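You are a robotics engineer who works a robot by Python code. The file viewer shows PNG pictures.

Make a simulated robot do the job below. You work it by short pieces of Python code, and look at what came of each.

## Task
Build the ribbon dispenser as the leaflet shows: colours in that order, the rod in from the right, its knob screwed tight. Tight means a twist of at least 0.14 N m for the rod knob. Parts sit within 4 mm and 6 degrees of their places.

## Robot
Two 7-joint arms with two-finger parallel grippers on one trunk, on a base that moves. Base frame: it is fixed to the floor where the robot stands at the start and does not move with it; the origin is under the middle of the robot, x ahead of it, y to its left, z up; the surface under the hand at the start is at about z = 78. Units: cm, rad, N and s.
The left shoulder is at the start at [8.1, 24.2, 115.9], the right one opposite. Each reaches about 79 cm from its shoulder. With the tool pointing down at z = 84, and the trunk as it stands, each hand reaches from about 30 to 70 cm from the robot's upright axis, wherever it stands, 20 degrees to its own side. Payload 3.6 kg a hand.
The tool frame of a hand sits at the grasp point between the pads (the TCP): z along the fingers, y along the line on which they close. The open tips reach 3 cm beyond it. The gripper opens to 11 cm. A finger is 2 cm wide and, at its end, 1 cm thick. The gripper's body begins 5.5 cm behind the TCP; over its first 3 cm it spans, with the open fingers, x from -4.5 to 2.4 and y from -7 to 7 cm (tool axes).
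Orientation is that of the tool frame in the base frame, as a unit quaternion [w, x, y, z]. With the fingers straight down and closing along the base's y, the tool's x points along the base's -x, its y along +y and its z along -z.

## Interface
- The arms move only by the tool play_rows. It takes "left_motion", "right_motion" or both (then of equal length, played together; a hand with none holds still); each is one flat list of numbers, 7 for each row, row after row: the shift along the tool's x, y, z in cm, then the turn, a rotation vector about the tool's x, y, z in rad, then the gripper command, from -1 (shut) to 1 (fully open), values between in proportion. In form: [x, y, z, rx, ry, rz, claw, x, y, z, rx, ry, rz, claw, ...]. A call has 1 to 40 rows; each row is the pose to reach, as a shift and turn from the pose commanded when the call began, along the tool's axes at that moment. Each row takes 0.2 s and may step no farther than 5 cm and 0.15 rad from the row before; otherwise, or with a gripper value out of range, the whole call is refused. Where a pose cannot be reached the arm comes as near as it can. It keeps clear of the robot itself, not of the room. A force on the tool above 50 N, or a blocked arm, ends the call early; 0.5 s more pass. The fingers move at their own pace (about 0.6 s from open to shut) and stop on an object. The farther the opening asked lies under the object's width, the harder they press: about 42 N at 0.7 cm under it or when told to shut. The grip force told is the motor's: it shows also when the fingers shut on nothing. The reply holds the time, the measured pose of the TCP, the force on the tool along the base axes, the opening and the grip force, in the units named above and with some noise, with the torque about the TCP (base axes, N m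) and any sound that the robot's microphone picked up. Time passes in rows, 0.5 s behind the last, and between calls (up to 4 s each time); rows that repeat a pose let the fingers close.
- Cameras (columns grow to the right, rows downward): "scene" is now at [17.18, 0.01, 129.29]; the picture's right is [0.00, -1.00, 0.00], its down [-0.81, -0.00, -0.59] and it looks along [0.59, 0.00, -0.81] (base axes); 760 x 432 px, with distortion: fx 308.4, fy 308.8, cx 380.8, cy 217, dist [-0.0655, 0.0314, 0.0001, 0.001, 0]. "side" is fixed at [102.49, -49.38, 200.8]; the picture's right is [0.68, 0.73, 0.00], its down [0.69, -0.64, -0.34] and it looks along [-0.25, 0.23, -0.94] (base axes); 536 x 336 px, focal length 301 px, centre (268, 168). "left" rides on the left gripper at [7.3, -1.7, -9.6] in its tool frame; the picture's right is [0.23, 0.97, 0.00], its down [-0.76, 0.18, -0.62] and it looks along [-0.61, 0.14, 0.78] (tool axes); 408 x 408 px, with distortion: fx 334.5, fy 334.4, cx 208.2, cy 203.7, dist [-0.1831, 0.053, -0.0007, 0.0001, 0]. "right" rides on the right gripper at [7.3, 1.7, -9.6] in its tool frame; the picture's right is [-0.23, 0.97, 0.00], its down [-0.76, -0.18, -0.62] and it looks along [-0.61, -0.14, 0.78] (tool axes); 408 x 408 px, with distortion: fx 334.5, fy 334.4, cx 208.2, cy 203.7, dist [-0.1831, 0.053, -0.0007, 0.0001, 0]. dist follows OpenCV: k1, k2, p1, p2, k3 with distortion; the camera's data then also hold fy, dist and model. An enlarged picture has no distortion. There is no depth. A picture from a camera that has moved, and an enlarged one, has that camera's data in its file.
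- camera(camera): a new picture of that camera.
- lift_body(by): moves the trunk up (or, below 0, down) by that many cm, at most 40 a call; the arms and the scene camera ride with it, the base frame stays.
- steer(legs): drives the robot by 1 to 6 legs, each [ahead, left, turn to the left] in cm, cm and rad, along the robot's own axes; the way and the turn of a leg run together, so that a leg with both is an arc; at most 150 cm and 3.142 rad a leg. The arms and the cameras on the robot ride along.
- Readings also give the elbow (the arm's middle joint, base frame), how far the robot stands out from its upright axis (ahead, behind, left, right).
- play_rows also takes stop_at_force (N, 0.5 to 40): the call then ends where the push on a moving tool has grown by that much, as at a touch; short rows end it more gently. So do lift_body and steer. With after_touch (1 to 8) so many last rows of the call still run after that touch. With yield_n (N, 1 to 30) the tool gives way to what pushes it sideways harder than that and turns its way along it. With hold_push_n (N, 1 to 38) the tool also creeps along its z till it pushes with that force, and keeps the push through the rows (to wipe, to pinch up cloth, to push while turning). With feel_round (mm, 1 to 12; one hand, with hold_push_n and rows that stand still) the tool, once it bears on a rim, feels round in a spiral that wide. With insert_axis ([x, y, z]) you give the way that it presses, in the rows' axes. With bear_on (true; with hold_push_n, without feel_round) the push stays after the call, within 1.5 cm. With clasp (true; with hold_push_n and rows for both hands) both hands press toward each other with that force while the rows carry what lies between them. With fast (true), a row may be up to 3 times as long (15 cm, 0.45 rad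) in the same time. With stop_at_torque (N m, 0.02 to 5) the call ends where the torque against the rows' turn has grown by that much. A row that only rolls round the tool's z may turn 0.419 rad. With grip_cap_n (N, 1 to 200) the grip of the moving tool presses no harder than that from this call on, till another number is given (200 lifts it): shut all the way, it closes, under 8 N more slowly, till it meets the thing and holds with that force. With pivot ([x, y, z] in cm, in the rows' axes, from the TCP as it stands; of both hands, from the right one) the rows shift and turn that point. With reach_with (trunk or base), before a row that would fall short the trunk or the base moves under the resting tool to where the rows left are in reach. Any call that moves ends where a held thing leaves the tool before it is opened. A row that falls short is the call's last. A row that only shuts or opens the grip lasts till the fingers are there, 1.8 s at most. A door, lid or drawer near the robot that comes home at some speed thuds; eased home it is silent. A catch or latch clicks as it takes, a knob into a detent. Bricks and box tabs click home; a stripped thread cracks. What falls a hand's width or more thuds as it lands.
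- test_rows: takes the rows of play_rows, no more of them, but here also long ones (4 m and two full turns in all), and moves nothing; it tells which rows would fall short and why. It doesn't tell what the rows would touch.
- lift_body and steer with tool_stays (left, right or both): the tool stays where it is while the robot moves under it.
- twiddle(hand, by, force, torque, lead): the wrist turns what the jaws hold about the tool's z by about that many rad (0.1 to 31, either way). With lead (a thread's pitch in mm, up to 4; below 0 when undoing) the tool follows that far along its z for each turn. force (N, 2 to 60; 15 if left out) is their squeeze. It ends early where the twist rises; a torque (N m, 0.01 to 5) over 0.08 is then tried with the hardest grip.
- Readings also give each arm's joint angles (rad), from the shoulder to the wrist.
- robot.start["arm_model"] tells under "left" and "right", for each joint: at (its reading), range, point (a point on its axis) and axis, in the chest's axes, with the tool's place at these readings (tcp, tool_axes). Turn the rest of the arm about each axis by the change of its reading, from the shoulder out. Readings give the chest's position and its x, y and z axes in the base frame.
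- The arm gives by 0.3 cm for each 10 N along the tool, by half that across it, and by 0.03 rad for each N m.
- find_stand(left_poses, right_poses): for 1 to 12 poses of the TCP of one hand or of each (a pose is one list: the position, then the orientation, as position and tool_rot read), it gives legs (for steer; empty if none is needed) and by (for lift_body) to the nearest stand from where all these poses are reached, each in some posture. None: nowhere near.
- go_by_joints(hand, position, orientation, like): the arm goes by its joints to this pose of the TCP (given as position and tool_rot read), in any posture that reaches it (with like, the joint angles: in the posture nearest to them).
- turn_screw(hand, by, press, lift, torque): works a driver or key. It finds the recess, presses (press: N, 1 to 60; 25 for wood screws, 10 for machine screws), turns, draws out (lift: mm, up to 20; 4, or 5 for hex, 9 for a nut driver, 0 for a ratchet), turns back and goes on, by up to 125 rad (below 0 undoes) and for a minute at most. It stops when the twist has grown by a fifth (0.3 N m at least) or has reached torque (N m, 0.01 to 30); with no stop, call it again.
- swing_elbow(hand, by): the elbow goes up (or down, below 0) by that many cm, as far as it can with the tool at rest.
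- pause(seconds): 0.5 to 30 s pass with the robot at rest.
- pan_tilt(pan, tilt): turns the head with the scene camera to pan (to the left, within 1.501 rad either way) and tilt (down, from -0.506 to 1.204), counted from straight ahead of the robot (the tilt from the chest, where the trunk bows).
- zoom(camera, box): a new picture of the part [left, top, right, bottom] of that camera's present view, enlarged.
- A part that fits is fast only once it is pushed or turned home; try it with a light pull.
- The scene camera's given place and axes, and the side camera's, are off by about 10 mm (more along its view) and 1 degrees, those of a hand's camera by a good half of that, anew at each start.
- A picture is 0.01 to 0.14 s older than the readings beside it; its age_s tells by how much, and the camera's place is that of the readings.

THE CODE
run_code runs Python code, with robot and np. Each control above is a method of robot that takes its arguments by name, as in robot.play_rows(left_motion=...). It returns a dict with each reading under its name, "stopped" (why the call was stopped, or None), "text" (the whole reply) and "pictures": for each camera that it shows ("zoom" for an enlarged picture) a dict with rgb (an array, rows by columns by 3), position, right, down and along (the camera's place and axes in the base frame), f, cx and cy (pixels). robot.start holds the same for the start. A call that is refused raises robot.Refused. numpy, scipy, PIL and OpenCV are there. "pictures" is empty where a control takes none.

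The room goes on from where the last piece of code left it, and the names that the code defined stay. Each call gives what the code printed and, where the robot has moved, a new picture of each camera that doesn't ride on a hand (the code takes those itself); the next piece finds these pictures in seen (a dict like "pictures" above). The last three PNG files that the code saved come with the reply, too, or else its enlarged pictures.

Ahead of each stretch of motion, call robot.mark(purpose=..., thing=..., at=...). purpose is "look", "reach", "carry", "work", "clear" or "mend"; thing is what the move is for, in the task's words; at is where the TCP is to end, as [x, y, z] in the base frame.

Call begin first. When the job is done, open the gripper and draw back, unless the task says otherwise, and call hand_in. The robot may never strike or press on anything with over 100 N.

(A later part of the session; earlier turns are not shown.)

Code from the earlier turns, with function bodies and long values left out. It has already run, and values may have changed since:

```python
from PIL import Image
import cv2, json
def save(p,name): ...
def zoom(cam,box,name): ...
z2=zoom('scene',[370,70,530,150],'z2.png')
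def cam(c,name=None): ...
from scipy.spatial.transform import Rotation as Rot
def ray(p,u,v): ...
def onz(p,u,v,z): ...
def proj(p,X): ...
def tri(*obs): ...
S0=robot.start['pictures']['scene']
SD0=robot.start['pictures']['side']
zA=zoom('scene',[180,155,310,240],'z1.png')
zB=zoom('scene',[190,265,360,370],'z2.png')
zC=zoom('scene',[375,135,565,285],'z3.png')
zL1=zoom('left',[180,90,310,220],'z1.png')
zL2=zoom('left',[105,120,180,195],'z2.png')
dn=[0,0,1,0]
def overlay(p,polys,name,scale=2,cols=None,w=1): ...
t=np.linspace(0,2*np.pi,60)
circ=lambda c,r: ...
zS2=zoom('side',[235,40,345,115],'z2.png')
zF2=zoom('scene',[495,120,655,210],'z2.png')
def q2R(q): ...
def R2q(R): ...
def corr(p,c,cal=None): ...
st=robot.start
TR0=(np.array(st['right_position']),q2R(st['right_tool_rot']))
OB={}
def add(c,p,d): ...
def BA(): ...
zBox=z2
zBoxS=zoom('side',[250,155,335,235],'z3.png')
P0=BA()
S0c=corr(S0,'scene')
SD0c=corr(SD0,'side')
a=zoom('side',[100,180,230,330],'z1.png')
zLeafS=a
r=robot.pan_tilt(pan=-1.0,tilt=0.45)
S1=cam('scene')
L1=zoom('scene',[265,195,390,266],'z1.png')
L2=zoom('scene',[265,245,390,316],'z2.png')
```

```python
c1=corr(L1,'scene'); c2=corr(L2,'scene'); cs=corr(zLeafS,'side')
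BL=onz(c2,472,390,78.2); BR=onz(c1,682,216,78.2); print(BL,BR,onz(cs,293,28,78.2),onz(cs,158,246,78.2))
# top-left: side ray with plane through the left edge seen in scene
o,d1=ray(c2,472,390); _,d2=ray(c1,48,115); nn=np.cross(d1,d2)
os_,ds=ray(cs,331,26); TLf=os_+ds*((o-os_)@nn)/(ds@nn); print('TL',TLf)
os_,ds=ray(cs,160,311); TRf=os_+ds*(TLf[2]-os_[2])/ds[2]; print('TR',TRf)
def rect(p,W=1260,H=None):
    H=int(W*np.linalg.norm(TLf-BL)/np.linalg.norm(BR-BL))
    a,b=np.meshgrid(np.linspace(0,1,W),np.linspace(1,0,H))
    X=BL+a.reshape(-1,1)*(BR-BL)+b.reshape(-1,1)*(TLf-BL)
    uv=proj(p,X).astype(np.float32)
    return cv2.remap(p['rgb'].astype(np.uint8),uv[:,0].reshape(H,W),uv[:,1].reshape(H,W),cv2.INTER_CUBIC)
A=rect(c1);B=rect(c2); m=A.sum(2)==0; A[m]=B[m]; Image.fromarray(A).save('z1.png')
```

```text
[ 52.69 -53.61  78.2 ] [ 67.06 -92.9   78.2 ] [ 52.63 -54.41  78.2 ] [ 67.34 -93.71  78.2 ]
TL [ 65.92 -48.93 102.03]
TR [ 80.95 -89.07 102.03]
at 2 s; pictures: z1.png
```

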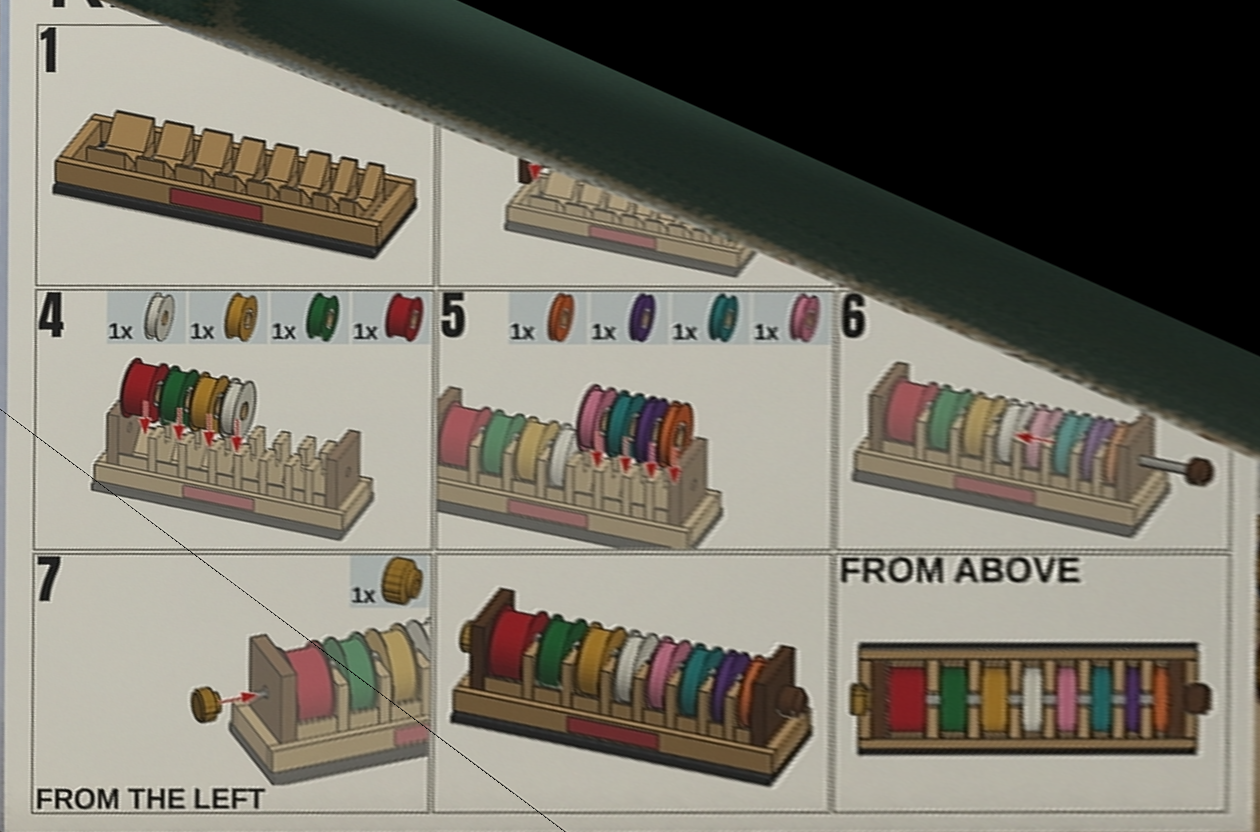

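```python
AM=robot.start['arm_model']
def fk(h,q):
    m=AM[h]; R=np.eye(3); t=np.zeros(3); pts=[]; axs=[]
    for i in range(7):
        a=np.array(m['axis'][i]); a=a/np.linalg.norm(a); p=np.array(m['point'][i])
        pts.append(R@p+t); axs.append(R@a)
        Ri=Rot.from_rotvec(a*(q[i]-m['at'][i])).as_matrix()
        t=t+R@(p-Ri@p); R=R@Ri
    return R@np.array(m['tcp'])+t, R@np.array(m['tool_axes']).T, np.array(pts), np.array(axs)
def chest(r): return np.array(r['chest position']),np.array(r['chest axes']).T
cp_,cR=chest(r)
for h in ['left','right']:
    p,R,pts,_=fk(h,r[h+'_joint angles']); print(cp_+cR@p, (cR@R).round(2).tolist(), cp_+cR@pts[3], cp_+cR@pts[5])
zb=zoom('side',[105,0,275,130],'z1.png'); zbc=corr(zb,'side')
polys=[[cp_+cR@[0,0,-60],cp_+cR@[0,0,10]]]
for k in range(-50,1,10): polys.append([cp_+cR@[12*np.cos(a),12*np.sin(a),k] for a in t])
polys.append([(18,19.5,78),(45.5,-46,78)])
overlay(zbc,polys,'z1.png')
for by in [(70,0,85),(80,0,85),(90,0,85),(100,0,85),(60,0,60),(60,0,40)]:
    print(by,robot.find_stand(left_poses=[[by[0],24,by[2]]+dn],right_poses=[[by[0],-24,by[2]]+dn])['text'].replace('\n',' '))
```

```text
[ 42.2   19.36 106.85] [[-1.0, -0.0, 0.0], [-0.0, 1.0, -0.0], [-0.0, -0.0, -1.0]] [ 30.24  45.46 122.  ] [ 42.18  19.37 125.85]
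[ 40.82 -24.25 103.75] [[-1.0, -0.0, -0.0], [-0.0, 1.0, 0.0], [0.0, 0.0, -1.0]] [ 26.7  -49.23 118.94] [ 40.84 -24.27 122.75]
z1.png (336, 536, 3)
(70, 0, 85) legs: [[15.0, 0.0, 0.0]] by: 0.0
(80, 0, 85) legs: [[22.5, -15.0, 0.0]] by: 0.0
(90, 0, 85) legs: None by: None
(100, 0, 85) legs: None by: None
(60, 0, 60) legs: [] by: -20.0
(60, 0, 40) legs: [] by: -20.0
at 2 s; pictures: scene, side, z1.png
```

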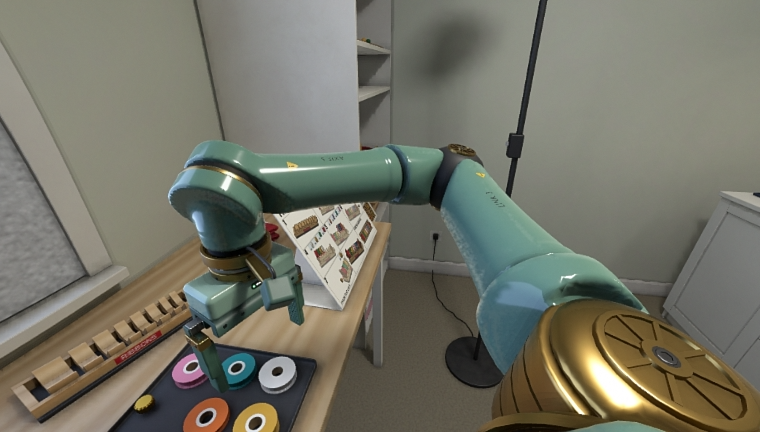

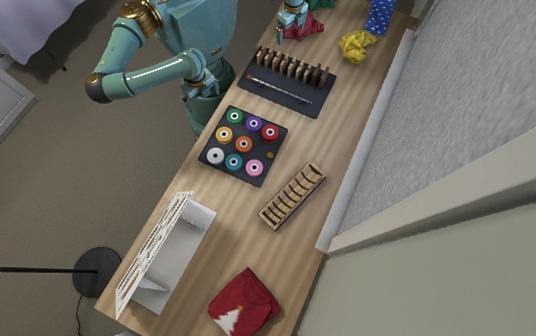

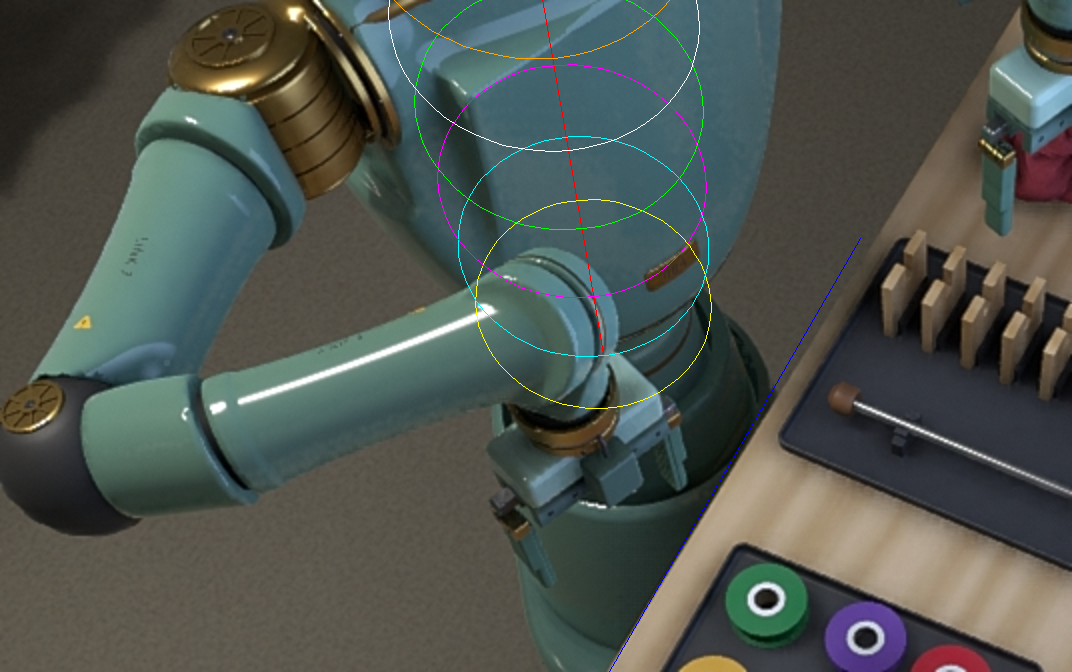

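```python
nrm=np.array([.927,.375])
for P in [(80,0,95),(85,0,95),(90,0,95),(95,0,95),(100,0,95),(90,-20,90),(95,-20,90),(100,-20,90),(105,-20,90),(110,-20,90),(100,-40,90),(110,-40,90),(120,-40,90),(150,-40,120)]:
    q=robot.find_stand(left_poses=[list(P)+dn]); L=q['legs']
    s=''
    if L:
        x=np.zeros(2);h=0
        for l in L: x=x+np.array([[np.cos(h),-np.sin(h)],[np.sin(h),np.cos(h)]])@l[:2]; h+=l[2]
        s='n=%.1f h=%.2f'%(x@nrm,h)
    print(P,'n=%.1f'%(np.array(P[:2])@nrm),L,q['by'],s)
print(robot.test_rows(left_motion=[-43,-24,20,0,0,0,1])['text'])
print(robot.test_rows(left_motion=[-33,-14,20,0,0,0,1])['text'])
```

```text
(80, 0, 95) n=74.2 [[22.5, -15.0, 0.0], [0.0, 0.0, -0.262]] 0.0 n=15.2 h=-0.26
(85, 0, 95) n=78.8 [[30.0, -30.0, 0.0]] 0.0 n=16.6 h=0.00
(90, 0, 95) n=83.4 [[22.5, -22.5, 0.0], [0.0, 0.0, -0.524]] 0.0 n=12.4 h=-0.52
(95, 0, 95) n=88.1 [[22.5, -15.0, 0.0], [0.0, 0.0, -1.047]] 0.0 n=15.2 h=-1.05
(100, 0, 95) n=92.7 [[22.5, -15.0, 0.0], [0.0, 0.0, -1.047]] 0.0 n=15.2 h=-1.05
(90, -20, 90) n=75.9 [[30.0, -37.5, 0.0], [0.0, 0.0, -0.262]] 0.0 n=13.7 h=-0.26
(95, -20, 90) n=80.6 [[30.0, -37.5, 0.0], [0.0, 0.0, -0.524]] 0.0 n=13.7 h=-0.52
(100, -20, 90) n=85.2 [[30.0, -37.5, 0.0], [0.0, 0.0, -1.047]] 0.0 n=13.7 h=-1.05
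(105, -20, 90) n=89.8 [[30.0, -37.5, 0.0], [0.0, 0.0, -1.047]] 0.0 n=13.7 h=-1.05
(110, -20, 90) n=94.5 [[30.0, -37.5, 0.0], [0.0, 0.0, -1.047]] 0.0 n=13.7 h=-1.05
(100, -40, 90) n=77.7 [[37.5, -60.0, 0.0], [0.0, 0.0, -0.262]] 0.0 n=12.3 h=-0.26
(110, -40, 90) n=87.0 [[45.0, -75.0, 0.0], [0.0, 0.0, -0.524]] 0.0 n=13.6 h=-0.52
(120, -40, 90) n=96.2 None None 
(150, -40, 120) n=124.1 None None 
left hand would fall short: row 1 (row 1: the arm is stretched; short by 24.1 cm and 0.0 rad; no clear posture reaches the last pose from here; it does with the base 30.0 cm ahead and 0.0 to the left; with reach_with the robot looks for a place from which the rows are in reach)
left hand would fall short: row 1 (row 1: the arm is stretched; short by 11.0 cm and 0.0 rad; no clear posture reaches the last pose from here; it does with the base 10.0 cm ahead and 0.0 to the left and the trunk moved by -15.0; with reach_with the robot looks for a place from which the rows are in reach)
at 2 s; pictures: scene, side
```

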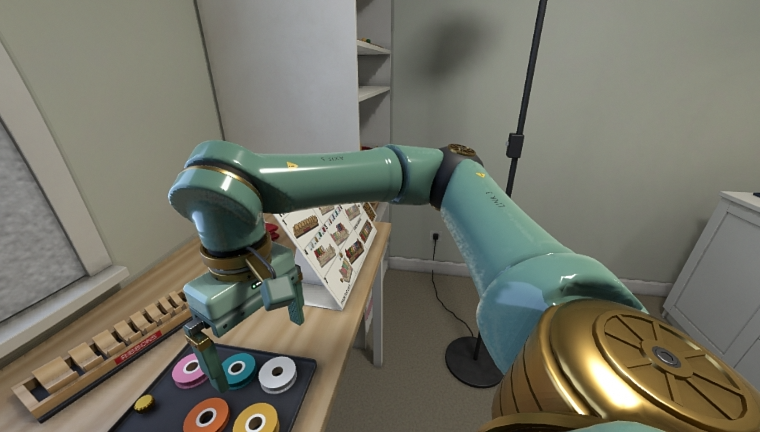

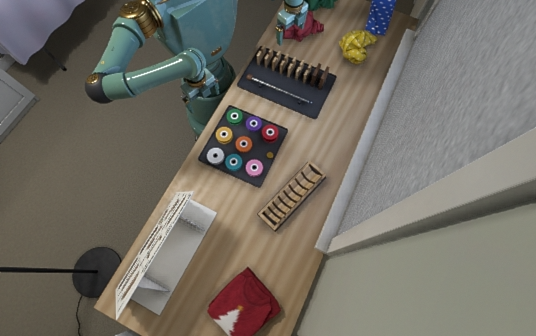

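```python
cA=corr(zA,'scene'); cB=corr(zB,'scene'); cC=corr(zC,'scene'); cL1=corr(zL1,'left'); cL2=corr(zL2,'left')
def onplane(p,u,v,P,n):
    o,d=ray(p,u,v); return o+d*((np.array(P)-o)@n)/(d@n)
wdir=P0['E1nl']-P0['E1nr']+P0['D1nl']-P0['D1nr']+P0['E2fl']-P0['E2fr']; wdir[2]=0; wdir/=np.linalg.norm(wdir); rdir=np.array([wdir[1],-wdir[0],0]); print(wdir,np.degrees(np.arctan2(rdir[1],rdir[0])))
for k in P0:
    if k[0] in 'ED': print(k,round(P0[k]@rdir,2),round(P0[k]@wdir,2),round(P0[k][2],2))
def f(X): return np.array([X@rdir,X@wdir,X[2]])
for n,uv in dict(hl=(294,227),hr=(329,222),ht=(311,213),hb=(313,237),br=(452,281)).items(): print('E1',n,f(onplane(cA,*uv,P0['E1nr'],rdir)))
for n,uv in dict(ntl=(288,286),ntr=(332,272),nbl=(311,321),nbr=(353,308),br=(468,352)).items(): print('D1',n,f(onplane(cA,*uv,P0['D1nr'],rdir)))
for n,uv in dict(D7nl=(172,341),D7nr=(388,260),D7fr=(383,235),D6nl=(162,229),D6nr=(366,156),D5nl=(152,127),D5nr=(348,61)).items(): print(n,f(onz(cB,*uv,84.9)))
X=onz(cB,388,260,84.9)
for n,uv in dict(br=(433,309),nbl=(281,324),nbr=(323,309)).items(): print('D7',n,f(onplane(cB,*uv,X,rdir)))
for n,a,b in [('red',(157,119),(252,122)),('green',(259,328),(370,334)),('orange',(316,184),(413,191))]:
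    print(n,np.linalg.norm(onz(cC,*a,P0[n][2])-onz(cC,*b,P0[n][2])))
print('hole',np.linalg.norm(onz(cC,297,326,80.88)-onz(cC,332,330,80.88)),'knob',np.linalg.norm(onz(cC,264,68,80)-onz(cC,300,69,80)))
cS2=corr(zS2,'side')
print('head',tri((cB,653,176),(cS2,87,166)),'rodend',tri((cB,641,146),(cS2,98,173)))
for n,uv in dict(hl=(615,170),hr=(690,160),hfront=(645,143),hback=(660,209),rl=(600,70),rr=(623,65)).items(): print(n,f(onz(cB,*uv,80.6)))
for n,uv in dict(sl=(194,325),sr=(230,315),tl=(214,363),tr=(236,358),tip=(225,364),base=(215,330)).items(): print(n,f(onz(cL2,*uv,80.6)))
# finger profile, right hand's +y finger, near face x=+0.95
cF=corr(zF2,'scene')
for uv in [(131,336),(97,335),(122,263),(137,258),(192,128),(245,126),(205,93),(265,90),(300,118),(294,92)]:
    X=onplane(cF,*uv,TR0[0]+TR0[1]@[.95,0,0],TR0[1][:,0]); print(uv,TR0[1].T@(X-TR0[0]))
```

```text
[-0.35  0.94  0.  ] 20.496934340554734
E2fl 64.31 10.21 86.74
E2fr 64.23 2.99 86.89
E2nr 62.71 3.01 87.09
E2nl 63.07 10.19 86.74
E1fl 60.26 10.12 86.83
E1fr 60.33 2.96 86.83
E1nr 59.04 2.97 86.77
E1nl 59.01 10.12 86.75
D1fl 56.12 10.12 84.78
D1fr 56.16 2.92 84.81
D1nr 55.17 2.91 84.81
D1nl 55.12 10.04 84.86
E1 hl [59.04  7.16 83.54]
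E1 hr [59.04  5.98 83.31]
E1 ht [59.04  6.36 84.02]
E1 hb [59.04  6.77 82.76]
E1 br [59.04  3.04 78.13]
D1 ntl [55.17  7.25 84.76]
D1 ntr [55.17  5.7  84.85]
D1 nbl [55.17  7.28 82.61]
D1 nbr [55.17  5.77 82.67]
D1 br [55.17  2.95 78.25]
D7nl [31.19  9.91 84.9 ]
D7nr [31.21  2.67 84.9 ]
D7fr [32.13  2.68 84.9 ]
D6nl [35.18  9.92 84.9 ]
D6nr [35.22  2.76 84.9 ]
D5nl [39.2   9.96 84.9 ]
D5nr [39.22  2.76 84.9 ]
D7 br [31.21  2.79 78.  ]
D7 nbl [31.21  7.1  82.61]
D7 nbr [31.21  5.65 82.53]
red 6.929399055285937
green 6.937870539021607
orange 6.95920907252911
hole 2.1854167886816414 knob 2.857081692241119
head (array([32.49,  4.8 , 80.86]), [0.02, 0.02]) rodend (array([33.78,  5.29, 80.58]), [0.12, 0.12])
hl [33.   -5.52 80.6 ]
hr [32.3  -8.45 80.6 ]
hfront [33.63 -6.97 80.6 ]
hback [30.86 -6.74 80.6 ]
rl [37.34 -6.13 80.6 ]
rr [37.21 -7.09 80.6 ]
sl [62.26 -6.92 80.6 ]
sr [62.1  -5.99 80.6 ]
tl [63.43 -6.73 80.6 ]
tr [63.37 -6.16 80.6 ]
tip [63.5  -6.47 80.6 ]
base [62.47 -6.46 80.6 ]
(131, 336) [0.95 5.58 2.88]
(97, 335) [0.95 6.5  2.83]
(122, 263) [0.95 6.9  0.09]
(137, 258) [ 0.95  6.6  -0.09]
(192, 128) [ 0.95  7.01 -4.24]
(245, 126) [ 0.95  5.84 -4.29]
(205, 93) [ 0.95  7.15 -5.22]
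(265, 90) [ 0.95  5.87 -5.3 ]
(300, 118) [ 0.95  4.72 -4.51]
(294, 92) [ 0.95  5.21 -5.24]
at 2 s; pictures: none, as the robot has not moved
```

```python
LAST=r
def pose(h,r=None):
    r=r or LAST; return np.array(r[h+'_position'],float),q2R(r[h+'_tool_rot'])
def rel(T0,T,claw):
    p0,R0=T0; p,R=T
    return list(map(float,R0.T@(np.array(p)-p0)))+list(map(float,Rot.from_matrix(R0.T@R).as_rotvec()))+[float(claw)]
Rdown=np.diag([-1.,1,-1])
import time
for z in [100,85,70,55,40]:
    for x in [60,64,68,72,76,80,84]:
        t0=time.time()
        s=robot.test_rows(left_motion=rel(pose('left'),((x,24,z),Rdown),1))['text']
        s=s.replace('left hand would fall short: row 1 (row 1: ','').replace('with reach_with the robot looks for a place from which the rows are in reach)','').replace('no clear posture reaches the last pose from here;','')
        print(z,x,s,round(time.time()-t0,1))
        if 'base' in s: break
```

```text
100 60 every row is in reach 0.2
100 64 every row is in reach 0.2
100 68 every row is in reach 0.2
100 72 the arm is stretched; short by 3.8 cm and 0.0 rad; the last pose is in reach with the trunk moved by -20.0 cm;  0.6
100 76 the arm is stretched; short by 8.0 cm and 0.0 rad;  it does with the base 10.0 cm ahead and 0.0 to the left and the trunk moved by -15.0;  0.8
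85 60 every row is in reach 0.3
85 64 every row is in reach 0.2
85 68 the arm is stretched; short by 0.8 cm and 0.0 rad; the last pose is in reach with the trunk moved by -10.0 cm;  0.5
85 72 the arm is stretched; short by 5.2 cm and 0.0 rad; the last pose is in reach with the trunk moved by -20.0 cm;  0.6
85 76 the arm is stretched; short by 9.4 cm and 0.0 rad; the last pose is in reach with the trunk moved by -20.0 cm;  0.6
85 80 the arm is stretched; short by 13.7 cm and 0.0 rad;  it does with the base 10.0 cm ahead and 0.0 to the left and the trunk moved by -15.0;  0.8
70 60 every row is in reach 0.2
70 64 the arm is stretched; short by 2.0 cm and 0.0 rad; the last pose is in reach with the trunk moved by -10.0 cm;  0.6
70 68 the arm is stretched; short by 6.2 cm and 0.0 rad; the last pose is in reach with the trunk moved by -15.0 cm;  0.6
70 72 the arm is stretched; short by 10.4 cm and 0.0 rad; the last pose is in reach with the trunk moved by -20.0 cm;  0.6
70 76 the arm is stretched; short by 14.5 cm and 0.0 rad; the last pose is in reach with the trunk moved by -20.0 cm;  0.6
70 80 the arm is stretched; short by 18.4 cm and 0.0 rad;  it does with the base 20.0 cm ahead and 0.0 to the left and the trunk moved by -15.0;  0.9
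55 60 the arm is stretched; short by 7.6 cm and 0.0 rad; the last pose is in reach with the trunk moved by -15.0 cm;  0.7
55 64 the arm is stretched; short by 11.2 cm and 0.0 rad; the last pose is in reach with the trunk moved by -20.0 cm;  0.7
55 68 the arm is stretched; short by 15.0 cm and 0.0 rad; the last pose is in reach with the trunk moved by -20.0 cm;  0.6
55 72 the arm is stretched; short by 18.6 cm and 0.0 rad; the last pose is in reach with the trunk moved by -25.0 cm;  0.7
55 76 the arm is stretched; short by 22.3 cm and 0.0 rad; the last pose is in reach with the trunk moved by -25.0 cm;  0.6
55 80 the arm is stretched; short by 26.0 cm and 0.0 rad;  it does with the base 20.0 cm ahead and 0.0 to the left and the trunk moved by -15.0;  0.9
40 60 the arm is stretched; short by 19.5 cm and 0.0 rad; the last pose is in reach with the trunk moved by -25.0 cm;  0.7
40 64 the arm is stretched; short by 22.6 cm and 0.0 rad; the last pose is in reach with the trunk moved by -25.0 cm;  0.7
40 68 the arm is stretched; short by 25.8 cm and 0.0 rad; the last pose is in reach with the trunk moved by -25.0 cm;  0.7
40 72 the arm is stretched; short by 28.9 cm and 0.0 rad;  it does with the base 20.0 cm ahead and 0.0 to the left and the trunk moved by -15.0;  0.9
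at 2 s; pictures: scene, side
```

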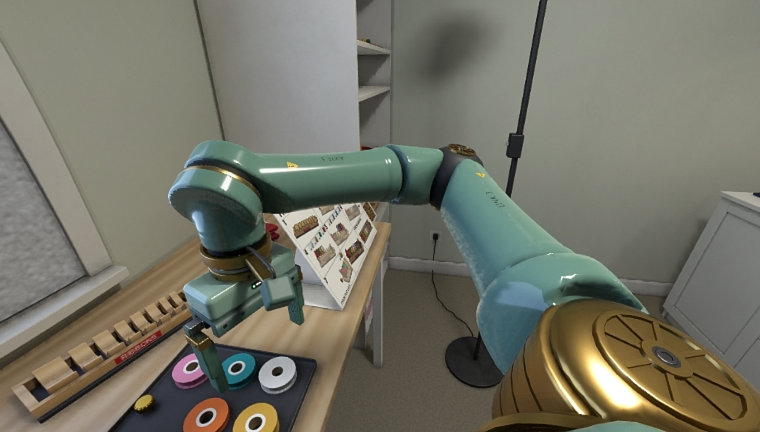

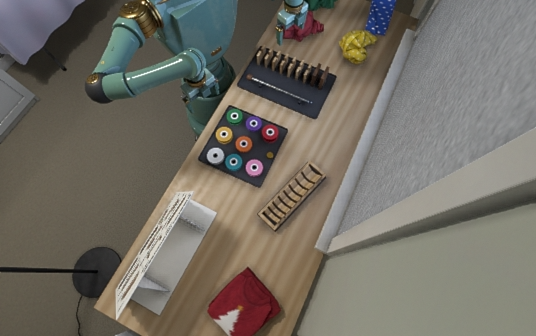

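```python
def Rz(a): return Rot.from_rotvec([0,0,a]).as_matrix()
def unit(v): v=np.array(v,float); return v/np.linalg.norm(v)
def rodr(a,th):
    K=np.array([[0,-a[2],a[1]],[a[2],0,-a[0]],[-a[1],a[0],0]]); return np.eye(3)+np.sin(th)*K+(1-np.cos(th))*K@K
ARM={}
for h in ['left','right']:
    m=AM[h]; A=np.array([unit(a) for a in m['axis']]); Pn=np.array(m['point']); U,_,Vt=np.linalg.svd(np.array(m['tool_axes']).T)
    ARM[h]=dict(A=A,P=Pn,at=np.array(m['at']),rng=np.array(m['range']),tcp=np.array(m['tcp']),Rt=U@Vt,S=Pn[1],E=Pn[3],W=Pn[5])
def sub1(a,p,q):
    p=p-a*(a@p); q=q-a*(a@q); return np.arctan2(a@np.cross(p,q),p@q)
def dec3(a1,a2,a3,R):
    # R = rot(a1,t1) rot(a2,t2) rot(a3,t3)
    q=R@a3; c=a1@a2; al=(c*(a2@a3)-a1@q)/(c*c-1); be=(c*(a1@q)-a2@a3)/(c*c-1); cr=np.cross(a1,a2)
    g2=(1-al*al-be*be-2*al*be*c)/(cr@cr)
    if g2<0: return []
    out=[]
    for s in (1,-1):
        z=al*a1+be*a2+s*np.sqrt(g2)*cr; t2=sub1(a2,a3,z); t1=sub1(a1,z,q)
        R3=(rodr(a1,t1)@rodr(a2,t2)).T@R; v=unit(np.cross(a3,[.3,.5,.8])); out.append((t1,t2,sub1(a3,v,R3@v)))
    return out
wrap=lambda a:(a+np.pi)%(2*np.pi)-np.pi
def ik_all(h,p,R,sw):
    # p,R in chest frame; sw: swivel, 0 = elbow up, +90 = out to own side
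    m=ARM[h]; A=m['A']; Rrel=R@m['Rt'].T; W=p+Rrel@(m['W']-m['tcp']); S=m['S']
    u0=m['E']-S; f0=m['W']-m['E']; l1,l2=np.linalg.norm(u0),np.linalg.norm(f0); d=np.linalg.norm(W-S)
    if d>=l1+l2-1e-3: return []
    ce=(d*d-l1*l1-l2*l2)/(2*l1*l2)
    if ce<-1: return []
    q4=np.arccos(ce); R4=rodr(A[3],q4-m['at'][3]); w0=u0+R4@f0
    e=(W-S)/d; up=np.array([-.171,0,.985]); a=unit(up-e*(e@up)); b=np.cross(a,e)*(1 if h=='left' else -1)
    x=(d*d+l1*l1-l2*l2)/(2*d); E=e*x+np.sqrt(max(l1*l1-x*x,0))*(a*np.cos(sw)+b*np.sin(sw))
    def fr(w,u): w=unit(w); n=unit(np.cross(w,u)); return np.stack([w,n,np.cross(w,n)],1)
    Rs=fr(e,E)@fr(w0,u0).T; out=[]
    for t in dec3(A[0],A[1],A[2],Rs):
        for w in dec3(A[4],A[5],A[6],(Rs@R4).T@Rrel):
            q=m['at']+np.array([*t,q4-m['at'][3],*w]); mid=m['rng'].mean(1); q=mid+wrap(q-mid)
            out.append((q,min((q-m['rng'][:,0]).min(),(m['rng'][:,1]-q).min()),S+E,W,d))
    return out
cp0,cR0=chest(st); U,_,Vt=np.linalg.svd(cR0); cR0=U@Vt
def tochest(stand,p,R,by=0):
    Q=Rz(stand[2]); c=np.array([stand[0],stand[1],by])+Q@cp0; M=Q@cR0; return M.T@(np.array(p)-c),M.T@R,c,M
def best(h,stand,p,R,by=0,sws=np.radians(np.arange(0,151,15)),br=None):
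    pc,Rc,c,M=tochest(stand,p,R,by); bs=None
    for sw in sws:
        for q,mg,E,W,d in ik_all(h,pc,Rc,sw):
            if br is not None and np.sign(q[5])!=br: continue
            if bs is None or mg>bs[1]: bs=(q,mg,c+M@E,c+M@W,d,np.degrees(sw))
    return bs
def tool(az,tilt):
    # az: azimuth (deg) of the camera side (tool x); tilt>0: fingers point toward az (camera up)
    return Rz(np.radians(az))@Rot.from_rotvec([0,-np.radians(tilt),0]).as_matrix()@np.diag([1.,-1,-1])
print(tool(180,0)); print(tool(-90,45))
pc,Rc,_,_=tochest((0,0,0),*pose('left'))
for sw in (60,70,75,80): print(sw,[ (o[0],o[2]) for o in ik_all('left',pc,Rc,np.radians(sw)) if o[1]>0][:1])
```

```text
[[-1.  0.  0.]
 [ 0.  1.  0.]
 [ 0.  0. -1.]]
[[ 0.   -1.    0.  ]
 [-0.71 -0.   -0.71]
 [ 0.71  0.   -0.71]]
60 [(array([ 2.49,  0.63, -2.18,  1.87,  2.58, -1.58,  1.45]), array([17.28, 42.61, 20.17]))]
70 [(array([ 2.34,  0.7 , -1.97,  1.87,  2.54, -1.75,  1.59]), array([19.21, 44.22, 16.79]))]
75 [(array([ 2.26,  0.72, -1.86,  1.87,  2.53, -1.84,  1.66]), array([20.19, 44.77, 15.  ]))]
80 [(array([ 2.17,  0.74, -1.75,  1.87,  2.53, -1.94,  1.73]), array([21.16, 45.13, 13.17]))]
at 2 s; pictures: none, as the robot has not moved
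```

```python
def ik_all(h,p,R,sw):
    m=ARM[h]; A=m['A']; Rrel=R@m['Rt'].T; W=p+Rrel@(m['W']-m['tcp']); S=m['S']
    u0=m['E']-S; f0=m['W']-m['E']; l1,l2=np.linalg.norm(u0),np.linalg.norm(f0); d=np.linalg.norm(W-S)
    if d>=l1+l2-1e-3: return []
    ce=(d*d-l1*l1-l2*l2)/(2*l1*l2)
    if ce<-1: return []
    dq=np.arccos(ce)-np.arccos(u0@f0/l1/l2); R4=rodr(A[3],dq); w0=u0+R4@f0
    e=(W-S)/d; up=np.array([-.171,0,.985]); a=unit(up-e*(e@up)); b=np.cross(a,e)*(1 if h=='left' else -1)
    x=(d*d+l1*l1-l2*l2)/(2*d); E=e*x+np.sqrt(max(l1*l1-x*x,0))*(a*np.cos(sw)+b*np.sin(sw))
    def fr(w,u): w=unit(w); n=unit(np.cross(w,u)); return np.stack([w,n,np.cross(w,n)],1)
    Rs=fr(e,E)@fr(w0,u0).T; out=[]
    for t in dec3(A[0],A[1],A[2],Rs):
        for w in dec3(A[4],A[5],A[6],(Rs@R4).T@Rrel):
            q=m['at']+np.array([*t,dq,*w]); mid=m['rng'].mean(1); q=mid+wrap(q-mid)
            out.append((q,min((q-m['rng'][:,0]).min(),(m['rng'][:,1]-q).min()),S+E,W,d))
    return out
for sw in (80,85,90): print(sw,[ (o[0],o[2]) for o in ik_all('left',pc,Rc,np.radians(sw)) if o[1]>0][:2])
def show(n,h,stand,p,R,by=0):
    s='%-14s'%n
    for br in (-1,1):
        b=best(h,stand,p,R,by,br=br)
        s+=' | none' if b is None else ' | m%.2f d%.0f sw%.0f q%s'%(b[1],b[4],b[5],np.round(b[0],1))
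    print(s)
rack=lambda i,z: rdir*(63.65-4*i)+wdir*6.55+[0,0,z]
for stand in [(22,-22,np.radians(-5)),(24,-26,np.radians(-15))]:
    print(stand)
    for i in (0,4,8):
        for az,tl in [(110.5,0),(110.5,20),(-69.5,0)]: show('rack%d %d %d'%(i,az,tl),'left',stand,rack(i,86),tool(az,tl))
    for y in (-6,-34):
        for az,tl in [(3.2,25),(183.2,-25)]: show('slot%d %d %d'%(y,az,tl),'left',stand,(85,y,89),tool(az,tl))
    for y in (-7,-30): show('spool%d'%y,'left',stand,(86,y,89),tool(-86.8,47))
    for n in ['green','white','pink']:
        for az in (90,45,135): show('%s %d'%(n,az),'left',stand,P0[n]+[2*np.cos(np.radians(az)),2*np.sin(np.radians(az)),1.5],tool(az,-43))
    show('knob','left',stand,(85.5,0,84),tool(-86.8,90))
```

```text
80 [(array([ 2.19,  0.82, -1.77,  2.06,  2.51, -1.89,  1.81]), array([21.16, 45.13, 13.17])), (array([ 2.19,  0.82, -1.77,  2.06, -1.84,  1.89, -2.54]), array([21.16, 45.13, 13.17]))]
85 [(array([ 2.09,  0.83, -1.64,  2.06,  2.52, -1.99,  1.89]), array([22.11, 45.32, 11.3 ])), (array([ 2.09,  0.83, -1.64,  2.06, -1.94,  1.99, -2.57]), array([22.11, 45.32, 11.3 ]))]
90 [(array([ 1.98,  0.83, -1.51,  2.06,  2.54, -2.11,  1.97]), array([23.05, 45.33,  9.41])), (array([ 1.98,  0.83, -1.51,  2.06, -2.04,  2.11, -2.61]), array([23.05, 45.33,  9.41]))]
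(22, -22, np.float64(-0.08726646259971647))
rack0 110 0    | m0.56 d38 sw45 q[ 0.2  2.  -0.7  2.   2.  -0.9 -0.7] | m0.56 d38 sw45 q[ 0.2  2.  -0.7  2.  -1.6  0.9  2. ]
rack0 110 20   | m0.48 d37 sw45 q[-0.2  2.  -0.4  2.   1.7 -1.2 -0.2] | m0.48 d37 sw45 q[-0.2  2.  -0.4  2.  -2.1  1.2  2.3]
rack0 -69 0    | m0.56 d38 sw45 q[ 0.2  2.  -0.7  2.   2.  -0.9  2.4] | m0.56 d38 sw45 q[ 0.2  2.  -0.7  2.  -1.6  0.9 -1.2]
rack4 110 0    | m0.07 d26 sw0 q[-0.2  2.4 -1.1  2.4  0.  -0.2  0.8] | m0.07 d26 sw15 q[ 0.1  2.2 -1.2  2.4 -2.3  0.3  2.8]
rack4 110 20   | m-0.04 d23 sw0 q[ 2.7  0.7  2.4  2.6  0.7 -0.7  0.7] | m-0.04 d23 sw0 q[ 2.7  0.7  2.4  2.6 -2.8  0.7 -2.8]
rack4 -69 0    | m0.07 d26 sw0 q[-0.2  2.4 -1.1  2.4  0.  -0.2 -2.3] | m0.07 d26 sw15 q[ 0.1  2.2 -1.2  2.4 -2.3  0.3 -0.3]
rack8 110 0    | m-0.16 d20 sw0 q[ 0.6  2.3 -2.2  2.7  0.1 -0.5  0.2] | m-0.16 d20 sw0 q[ 0.6  2.3 -2.2  2.7  3.   0.5  3.1]
rack8 110 20   | m-0.30 d16 sw0 q[ 0.9  2.1 -2.3  2.8  0.4 -1.4  0.5] | m-0.30 d16 sw0 q[ 0.9  2.1 -2.3  2.8  2.8  1.4  2.8]
rack8 -69 0    | m-0.16 d20 sw0 q[ 0.6  2.3 -2.2  2.7  0.1 -0.5 -2.9] | m-0.16 d20 sw0 q[ 0.6  2.3 -2.2  2.7  3.   0.5 -0.1]
slot-6 3 25    | m0.93 d46 sw90 q[ 1.6  0.7 -1.6  1.6  1.4 -1.5 -1.6] | m0.53 d46 sw75 q[ 1.8  0.6 -1.9  1.6 -2.3  1.3  0.9]
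slot-6 183 -25 | m0.94 d46 sw90 q[ 1.6  0.7 -1.6  1.6  1.4 -1.5  1.6] | m0.53 d46 sw75 q[ 1.8  0.6 -1.9  1.6 -2.3  1.3 -2.2]
slot-34 3 25   | m0.17 d58 sw90 q[ 1.6 -0.2 -1.7  0.7  1.5 -1.5 -1.5] | m0.17 d58 sw90 q[ 1.6 -0.2 -1.7  0.7 -2.5  1.5  0.8]
slot-34 183 -25 | m0.17 d58 sw90 q[ 1.6 -0.2 -1.7  0.7  1.5 -1.5  1.6] | m0.17 d58 sw90 q[ 1.6 -0.2 -1.7  0.7 -2.5  1.5 -2.4]
spool-7        | m0.64 d55 sw120 q[ 1.2  0.6 -0.9  1.   2.2 -1.5  2.3] | m1.00 d55 sw90 q[ 1.5  0.7 -1.5  1.  -1.2  1.2 -1.7]
spool-30       | m0.56 d57 sw105 q[ 1.4  0.2 -1.4  0.8  2.2 -1.1  2.4] | m0.56 d57 sw90 q[ 1.5  0.2 -1.6  0.8 -1.2  1.  -1.4]
green 90       | m-0.07 d22 sw60 q[ 1.6  1.  -2.5  2.6  0.1 -0.6  1. ] | m-0.07 d22 sw60 q[ 1.6  1.  -2.5  2.6  2.9  0.6 -2.5]
green 45       | m0.19 d29 sw75 q[ 1.5  0.9 -2.1  2.3  1.9 -0.8 -0.9] | m0.19 d29 sw75 q[ 1.5  0.9 -2.1  2.3 -1.7  0.8  1.8]
green 135      | m-0.15 d20 sw120 q[ 1.2  0.5 -2.6  2.7  0.2 -2.1  2.4] | m-0.15 d20 sw120 q[ 1.2  0.5 -2.6  2.7  1.9  2.1 -2.1]
white 90       | m0.36 d34 sw75 q[ 1.6  0.3 -2.2  2.2  0.5 -0.7  1.2] | m0.05 d34 sw135 q[ 0.7  0.4 -1.2  2.2 -2.8  1.3  2.7]
white 45       | m0.75 d43 sw105 q[ 1.2  0.3 -1.6  1.8  2.  -1.2 -0.7] | m0.75 d43 sw105 q[ 1.2  0.3 -1.6  1.8 -1.8  1.2  1.8]
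white 135      | m0.29 d32 sw90 q[ 1.4  0.  -2.2  2.2  0.7 -1.8  2.4] | m0.29 d32 sw120 q[ 1.   0.2 -1.9  2.2  2.6  1.8 -2.4]
pink 90        | m0.69 d41 sw90 q[ 1.3  0.7 -1.7  1.8  1.7 -0.7 -0.3] | m0.66 d41 sw120 q[ 0.8  0.6 -1.   1.8 -2.2  1.2  2.2]
pink 45        | m0.67 d52 sw135 q[ 0.9  0.3 -0.9  1.3  2.1 -2.  -0.8] | m0.81 d52 sw90 q[ 1.4  0.4 -1.7  1.3 -1.4  1.4  1.1]
pink 135       | m0.40 d35 sw75 q[ 1.6  0.5 -2.1  2.1  0.5 -1.1  1.8] | m-0.05 d35 sw45 q[ 1.9  0.2 -2.6  2.1  2.9  1.  -1.2]
knob           | none | none
(24, -26, np.float64(-0.2617993877991494))
rack0 110 0    | m0.55 d40 sw120 q[-0.6  0.7  1.1  1.9  1.9 -2.3 -0.6] | m0.47 d40 sw45 q[ 0.9  2.1 -1.6  1.9 -1.6  0.9  1.7]
rack0 110 20   | m0.48 d37 sw30 q[ 0.3  2.1 -1.2  2.   1.6 -0.9 -0.4] | m0.48 d37 sw30 q[ 0.3  2.1 -1.2  2.  -2.   0.9  2.3]
rack0 -69 0    | m0.47 d40 sw45 q[ 0.9  2.1 -1.6  1.9  2.  -0.9  2.1] | m0.47 d40 sw45 q[ 0.9  2.1 -1.6  1.9 -1.6  0.9 -1.5]
rack4 110 0    | m0.21 d30 sw0 q[ 0.3  2.3 -1.7  2.3 -0.  -0.   0.5] | m0.21 d30 sw15 q[ 0.6  2.3 -1.9  2.3 -1.8  0.3  2. ]
rack4 110 20   | m0.05 d25 sw0 q[ 0.1  2.2 -1.5  2.5  0.6 -0.6  0.4] | m0.05 d25 sw15 q[ 0.5  2.2 -1.7  2.5 -2.7  0.8  2.8]
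rack4 -69 0    | m0.21 d30 sw0 q[ 0.3  2.3 -1.7  2.3 -0.  -0.  -2.6] | m0.21 d30 sw15 q[ 0.6  2.3 -1.9  2.3 -1.8  0.3 -1.1]
rack8 110 0    | m0.05 d27 sw105 q[-1.  -0.4  1.4  2.4  1.8 -2.1 -1.3] | m0.05 d27 sw105 q[-1.  -0.4  1.4  2.4 -2.8  2.1  0.4]
rack8 110 20   | m-0.09 d22 sw0 q[ 0.9  2.5 -2.6  2.6  0.2 -0.9  0.2] | m-0.09 d22 sw0 q[ 0.9  2.5 -2.6  2.6  2.8  0.9  2.8]
rack8 -69 0    | m0.05 d27 sw105 q[-1.  -0.4  1.4  2.4  1.8 -2.1  1.8] | m0.05 d27 sw105 q[-1.  -0.4  1.4  2.4 -2.8  2.1 -2.7]
slot-6 3 25    | m0.63 d40 sw90 q[ 1.4  1.1 -1.5  1.9  1.4 -1.5 -1.5] | m0.43 d40 sw75 q[ 1.8  1.1 -2.   1.9 -2.4  1.3  1. ]
slot-6 183 -25 | m0.63 d40 sw90 q[ 1.4  1.1 -1.5  1.9  1.4 -1.5  1.6] | m0.43 d40 sw75 q[ 1.8  1.1 -2.   1.9 -2.4  1.3 -2.2]
slot-34 3 25   | m0.68 d50 sw90 q[ 1.6  0.3 -1.6  1.4  1.5 -1.7 -1.1] | m0.48 d50 sw75 q[ 1.7  0.2 -1.9  1.4 -2.4  1.5  1.2]
slot-34 183 -25 | m0.68 d50 sw90 q[ 1.6  0.3 -1.6  1.4  1.5 -1.7  2. ] | m0.48 d50 sw75 q[ 1.7  0.2 -1.9  1.4 -2.4  1.5 -2. ]
spool-7        | m0.59 d50 sw120 q[ 0.8  0.9 -0.5  1.4  2.2 -1.6  2.4] | m1.16 d50 sw90 q[ 1.2  1.1 -1.3  1.4 -1.3  1.2 -1.7]
spool-30       | m0.53 d50 sw90 q[ 1.5  0.7 -1.6  1.4  2.2 -0.8  2.5] | m1.05 d50 sw105 q[ 1.3  0.6 -1.2  1.4 -1.7  1.  -1.1]
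green 90       | m-0.12 d21 sw30 q[-0.7  1.5 -0.5  2.6  0.1 -0.4  0.4] | m-0.12 d21 sw45 q[-1.1  1.3 -0.   2.6 -2.7  0.5  2.7]
green 45       | m0.03 d25 sw60 q[ 1.6  1.3 -2.5  2.5  1.7 -0.7 -1. ] | m0.03 d25 sw60 q[ 1.6  1.3 -2.5  2.5 -1.8  0.7  1.8]
green 135      | m-0.14 d20 sw30 q[-1.3 -0.5  0.2  2.7  1.3 -1.1 -1.2] | m-0.14 d20 sw30 q[-1.3 -0.5  0.2  2.7 -2.5  1.1  1.4]
white 90       | m0.11 d27 sw75 q[ 1.5  0.6 -2.3  2.4  0.2 -0.8  1.4] | m0.06 d27 sw60 q[ 1.7  0.4 -2.5  2.4  2.7  0.9 -1.8]
white 45       | m0.44 d36 sw75 q[ 1.6  0.6 -2.1  2.1  1.9 -0.6 -0.8] | m0.44 d36 sw75 q[ 1.6  0.6 -2.1  2.1 -1.5  0.6  2. ]
white 135      | m0.08 d26 sw90 q[ 1.4  0.1 -2.3  2.4  0.8 -2.1  2.7] | m0.08 d26 sw75 q[ 1.6 -0.  -2.5  2.4  2.6  2.1 -1.6]
pink 90        | m0.43 d35 sw75 q[ 1.5  1.1 -2.   2.1  1.5 -0.4 -0.2] | m0.43 d35 sw90 q[ 1.   1.1 -1.4  2.1 -2.   0.7  2.5]
pink 45        | m0.68 d45 sw135 q[ 0.6  0.5 -0.6  1.6  2.2 -2.1 -0.7] | m0.87 d45 sw90 q[ 1.3  0.8 -1.5  1.6 -1.5  1.3  1.2]
pink 135       | m0.16 d29 sw75 q[ 1.5  0.9 -2.2  2.4  0.3 -1.2  1.9] | m0.09 d29 sw60 q[ 1.7  0.7 -2.5  2.4  2.7  1.2 -1.6]
knob           | none | none
at 2 s; pictures: none, as the robot has not moved
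```

```python
mdir=np.array([-.375,.927])
SW=np.radians([50,70,90,110])
def mg(h,stand,p,R,by=0,br=None,dmax=57.5):
    b=best(h,stand,p,R,by,sws=SW,br=br)
    if b is None: return -1
    return min(b[1],(dmax+2.5-b[4])/10)
def platepose(c,ztop,az,tl,dep=2.6):
    R=tool(az,tl); tip=np.array([c[0],c[1],ztop-dep]); return tip-3*R[:,2],R
res=[]
t0=time.time()
for n_ in (8,13):
  for m_ in range(-46,-21,6):
    for hd in (-10,0,10,20,30):
        xy=nrm*n_+mdir*m_; S=(xy[0],xy[1],np.radians(hd)); row=[]
        for i in (0,2,4,6,8):
            row.append(max(mg('left',S,*platepose(rack(i,0),85,az,tl)) for az,tl in [(-69.5,30),(110.5,30)]))
        for y in (-6,-15,-24,-34):
            row.append(mg('left',S,*platepose((86.4-.056*(y+20),y),86,3.2,30)))
        res.append((n_,m_,hd,row))
        if row[5]>0.1 and row[3]>0.1: print(n_,m_,hd,np.round(xy),np.round(row[:5],2),np.round(row[5:],2))
print(time.time()-t0)
```

```text
8 -46 -10 [ 25. -40.] [0.74 0.55 0.34 0.27 0.23] [0.69 0.65 0.7  0.86]
8 -46 0 [ 25. -40.] [0.93 0.62 0.46 0.35 0.28] [0.85 0.83 0.9  0.68]
8 -46 10 [ 25. -40.] [0.96 0.7  0.49 0.49 0.37] [0.99 0.91 0.68 0.39]
8 -46 20 [ 25. -40.] [0.88 0.82 0.57 0.5  0.52] [0.72 0.61 0.39 0.08]
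8 -46 30 [ 25. -40.] [0.52 0.91 0.65 0.63 0.58] [ 0.29  0.28  0.05 -1.  ]
8 -40 -10 [ 22. -34.] [0.74 0.47 0.33 0.27 0.24] [0.74 0.76 0.86 0.76]
8 -40 0 [ 22. -34.] [0.81 0.54 0.56 0.35 0.28] [0.92 0.96 0.78 0.47]
8 -40 10 [ 22. -34.] [0.84 0.72 0.65 0.59 0.37] [0.93 0.73 0.48 0.14]
8 -40 20 [ 22. -34.] [0.87 0.74 0.82 0.72 0.58] [ 0.55  0.41  0.15 -1.  ]
8 -40 30 [ 22. -34.] [0.65 0.79 0.84 0.82 0.62] [ 0.12  0.02 -1.   -1.  ]
8 -34 -10 [ 20. -29.] [0.64 0.53 0.33 0.28 0.25] [0.83 0.9  0.87 0.55]
8 -34 0 [ 20. -29.] [0.81 0.75 0.55 0.34 0.28] [1.02 0.83 0.57 0.18]
8 -34 10 [ 20. -29.] [0.74 0.97 0.71 0.51 0.36] [ 0.75  0.53  0.24 -1.  ]
8 -34 20 [ 20. -29.] [0.78 0.99 0.78 0.54 0.37] [ 0.32  0.15 -1.   -1.  ]
8 -28 -10 [ 18. -23.] [0.75 0.54 0.33 0.28 0.26] [0.96 0.94 0.66 0.12]
8 -28 0 [ 18. -23.] [0.96 0.74 0.5  0.33 0.22] [ 0.88  0.63  0.25 -1.  ]
8 -28 10 [ 18. -23.] [0.96 0.81 0.54 0.33 0.18] [ 0.47  0.21 -1.   -1.  ]
8 -22 -10 [ 16. -17.] [0.75 0.57 0.35 0.19 0.11] [ 0.97  0.68  0.23 -1.  ]
8 -22 0 [ 16. -17.] [0.91 0.6  0.35 0.16 0.04] [ 0.58  0.24 -1.   -1.  ]
8 -22 10 [ 16. -17.] [1.03 0.68 0.4  0.18 0.02] [ 0.15 -1.   -1.   -1.  ]
13 -46 -10 [ 29. -38.] [0.62 0.42 0.29 0.24 0.22] [0.49 0.46 0.53 0.71]
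13 -46 0 [ 29. -38.] [0.72 0.47 0.39 0.31 0.26] [0.63 0.63 0.71 0.68]
13 -46 10 [ 29. -38.] [0.81 0.52 0.51 0.41 0.32] [0.81 0.82 0.72 0.43]
13 -46 20 [ 29. -38.] [0.91 0.62 0.58 0.54 0.44] [0.89 0.7  0.46 0.17]
13 -46 30 [ 29. -38.] [0.95 0.77 0.63 0.6  0.56] [ 0.6   0.42  0.2  -0.12]
13 -40 -10 [ 27. -32.] [0.55 0.42 0.29 0.25 0.24] [0.54 0.57 0.69 0.75]
13 -40 0 [ 27. -32.] [0.61 0.56 0.43 0.3  0.26] [0.7  0.75 0.8  0.48]
13 -40 10 [ 27. -32.] [0.71 0.65 0.65 0.45 0.31] [0.9  0.78 0.53 0.21]
13 -40 20 [ 27. -32.] [0.79 0.81 0.72 0.63 0.49] [ 0.72  0.51  0.26 -0.11]
13 -40 30 [ 27. -32.] [0.84 0.81 0.87 0.68 0.52] [ 0.43  0.22 -0.04 -1.  ]
13 -34 -10 [ 25. -27.] [0.61 0.39 0.29 0.26 0.25] [0.63 0.71 0.87 0.55]
13 -34 0 [ 25. -27.] [0.74 0.63 0.42 0.3  0.26] [0.81 0.87 0.6  0.26]
13 -34 10 [ 25. -27.] [0.94 0.77 0.57 0.41 0.3 ] [ 0.83  0.59  0.32 -0.11]
13 -34 20 [ 25. -27.] [0.85 0.88 0.62 0.42 0.3 ] [ 0.54  0.3   0.   -1.  ]
13 -34 30 [ 25. -27.] [0.75 1.02 0.72 0.49 0.32] [ 0.23 -0.03 -1.   -1.  ]
13 -28 -10 [ 23. -21.] [0.62 0.41 0.29 0.26 0.22] [0.75 0.9  0.68 0.31]
13 -28 0 [ 23. -21.] [0.78 0.58 0.38 0.25 0.19] [ 0.92  0.67  0.38 -1.  ]
13 -28 10 [ 23. -21.] [0.92 0.63 0.4  0.22 0.12] [ 0.64  0.38  0.04 -1.  ]
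13 -28 20 [ 23. -21.] [1.06 0.72 0.46 0.25 0.11] [ 0.34  0.05 -1.   -1.  ]
13 -22 -10 [ 20. -16.] [0.65 0.42 0.24 0.12 0.09] [ 0.92  0.76  0.45 -1.  ]
8.744651317596436
at 2 s; pictures: none, as the robot has not moved
```

```python
from scipy.spatial.transform import Slerp
from scipy.ndimage import gaussian_filter1d
def plan(T0,wps,c0,v=4.5,w=0.14,blend=2.0,ease=True):
    # wps: list of (p,R,claw); returns list of (p,R,claw) rows on a smooth path
    P=[np.array(T0[0],float)]+[np.array(x[0],float) for x in wps]; Rs=[T0[1]]+[x[1] for x in wps]; C=[c0]+[x[2] for x in wps]
    rs=Rot.from_matrix(np.array(Rs)); cost=[0]
    for i in range(1,len(P)): cost.append(cost[-1]+max(np.linalg.norm(P[i]-P[i-1])/v,(rs[i-1].inv()*rs[i]).magnitude()/w,0.05))
    cost=np.array(cost); N=600; s=np.linspace(0,cost[-1],N)
    X=np.stack([np.interp(s,cost,np.array(P)[:,k]) for k in range(3)],1); Q=Slerp(cost,rs)(s).as_quat(); cl=np.interp(s,cost,C)
    for i in range(1,N):
        if Q[i]@Q[i-1]<0: Q[i]=-Q[i]
    if blend>0 and len(wps)>1:
        sg=blend/v/2/(s[1]-s[0]); k=min(int(4*sg)+1,N-1)
        def sm(A): B=np.vstack([2*A[0]-A[k:0:-1],A,2*A[-1]-A[-2:-k-2:-1]]); return gaussian_filter1d(B,sg,axis=0)[k:-k]
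        X=sm(X); Q=sm(Q)
    RQ=Rot.from_quat(Q); ds=np.maximum(np.linalg.norm(np.diff(X,axis=0),axis=1)/v,(RQ[:-1].inv()*RQ[1:]).magnitude()/w)+1e-6
    u=np.concatenate([[0],np.cumsum(ds)]); tot=u[-1]
    n=max(1,int(np.ceil(tot+(1.3 if ease and tot>1 else 0))))
    if ease and n>=3:
        wt=np.ones(n); wt[0]=0.5; wt[-1]=0.3
        if n>4: wt[-2]=0.75
        while wt.sum()<tot: wt=np.insert(wt,1,1.)
    else: wt=np.ones(n)
    uu=np.cumsum(wt)/wt.sum()*tot; sl=Slerp(u,RQ); out=[]
    for x in np.clip(uu,0,tot): out.append((np.array([np.interp(x,u,X[:,k]) for k in range(3)]),sl(x).as_matrix(),float(np.interp(x,u,cl))))
    out[-1]=(P[-1],Rs[-1],C[-1]); return out
CLAW={'left':1.,'right':1.}
def flat(T0,rows): return [a for p,R,c in rows for a in rel(T0,(p,R),c)]
def brief(r,hs=('left',)):
    for h in hs: print(h,'t',r['time_s'],'p',np.array(r[h+'_position']),'F',r[h+'_ft_force'],'T',r[h+'_torque'],'open',r[h+'_opening'],'g',r[h+'_gripper_force'],'elb',r[h+'_elbow'],'q',np.round(r[h+'_joint angles'],2))
    known=('time_s','left_','right_','trunk','robot x','stands','chest','head pan')
    ex=[l for l in r['text'].split('\n') if not l.startswith(known)]
    if ex or r['stopped']: print('  >>',r['stopped'],ex)
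def play(h,rows,quiet=False,**kw):
    global LAST
    T0=pose(h)
    while rows:
        ch,rows=rows[:40],rows[40:]
        r=robot.play_rows(**{h+'_motion':flat(T0,ch)},**kw); LAST=r; CLAW[h]=ch[-1][2]; T0=ch[-1][:2]
        if r['stopped']: break
    if not quiet: brief(r,(h,))
    return r
def move(h,wps,v=4.5,w=0.14,blend=2.0,hold=0,ease=True,test=True,**kw):
    rows=plan(pose(h),wps,CLAW[h],v,w,blend,ease); rows+=[rows[-1]]*hold
    if test:
        tx=robot.test_rows(**{h+'_motion':flat(pose(h),rows[:40] if len(rows)<=40 else rows[1::2])})['text']
        if 'every row' not in tx: raise RuntimeError(tx)
    return play(h,rows,**kw)
op=lambda cm: cm/5.5-1
def emu(stand,T):
    Q=Rz(-stand[2]); return Q@(np.array(T[0])-[stand[0],stand[1],0]),Q@T[1]
def test_seq(h,stand,Ts):
    T0=pose(h); s=robot.test_rows(**{h+'_motion':[a for T in Ts for a in rel(T0,emu(stand,T),0)]})['text']; return s
print(LAST['left_position'],LAST['left_tool_rot'])
S=(25,-32,0.)
up=lambda T,d:(T[0]+[0,0,d],T[1])
for az,az2,tl in [(-69.5,3.2,30),(110.5,3.2,30),(110.5,183.2,-30),(-69.5+360,183.2,-30)]:
    for i,y in [(0,-34),(4,-25),(8,-11)]:
        A_=platepose(rack(i,0),85,az,tl); B_=platepose((86.4-.056*(y+20),y),86,az2,tl)
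        pre=[((60,5,100),tool(140,0))]+([((60,5,100),tool(30,0))] if az<0 else [])
        print(az,az2,tl,i,test_seq('left',S,pre+[up(A_,8),A_,up(A_,10),up(B_,8),B_]))
```

```text
[42.26, 19.24, 106.89] [0.001, 0.0, 1.0, 0.001]
-69.5 3.2 30 0 every row is in reach
-69.5 3.2 30 4 every row is in reach
-69.5 3.2 30 8 left hand would fall short: row 7 (row 7: joint 1, 2 at its end (1 is at the shoulder); short by 1.7 cm and 0.0 rad; another posture of the arm reaches the last pose; with reach_with the robot looks for a place from which the rows are in reach)
110.5 3.2 30 0 every row is in reach
110.5 3.2 30 4 left hand would fall short: row 5, 6 (row 5: joint 4 at its end (1 is at the shoulder); short by 61.7 cm and 1.868 rad; another posture of the arm reaches the last pose; with reach_with the robot looks for a place from which the rows are in reach)
110.5 3.2 30 8 left hand would fall short: row 2, 3, 4, 5 (row 2: joint 4 at its end (1 is at the shoulder); short by 25.9 cm and 0.541 rad; another posture of the arm reaches the last pose; with reach_with the robot looks for a place from which the rows are in reach)
110.5 183.2 -30 0 every row is in reach
110.5 183.2 -30 4 every row is in reach
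110.5 183.2 -30 8 left hand would fall short: row 4, 5 (row 4: joint 2, 5 at its end (1 is at the shoulder); short by 2.2 cm and 0.0 rad; another posture of the arm reaches the last pose; with reach_with the robot looks for a place from which the rows are in reach)
290.5 183.2 -30 0 left hand would fall short: row 5, 6 (row 5: joint 1, 2 at its end (1 is at the shoulder); short by 23.6 cm and 0.663 rad; another posture of the arm reaches the last pose; with reach_with the robot looks for a place from which the rows are in reach)
290.5 183.2 -30 4 left hand would fall short: row 2, 3, 4, 5, 6 (row 2: joint 4 at its end (1 is at the shoulder); short by 15.6 cm and 1.676 rad; another posture of the arm reaches the last pose; with reach_with the robot looks for a place from which the rows are in reach)
290.5 183.2 -30 8 left hand would fall short: row 2, 3, 4, 5 (row 2: joint 4 at its end (1 is at the shoulder); short by 28.8 cm and 2.199 rad; another posture of the arm reaches the last pose; with reach_with the robot looks for a place from which the rows are in reach)
at 2 s; pictures: scene, side
```

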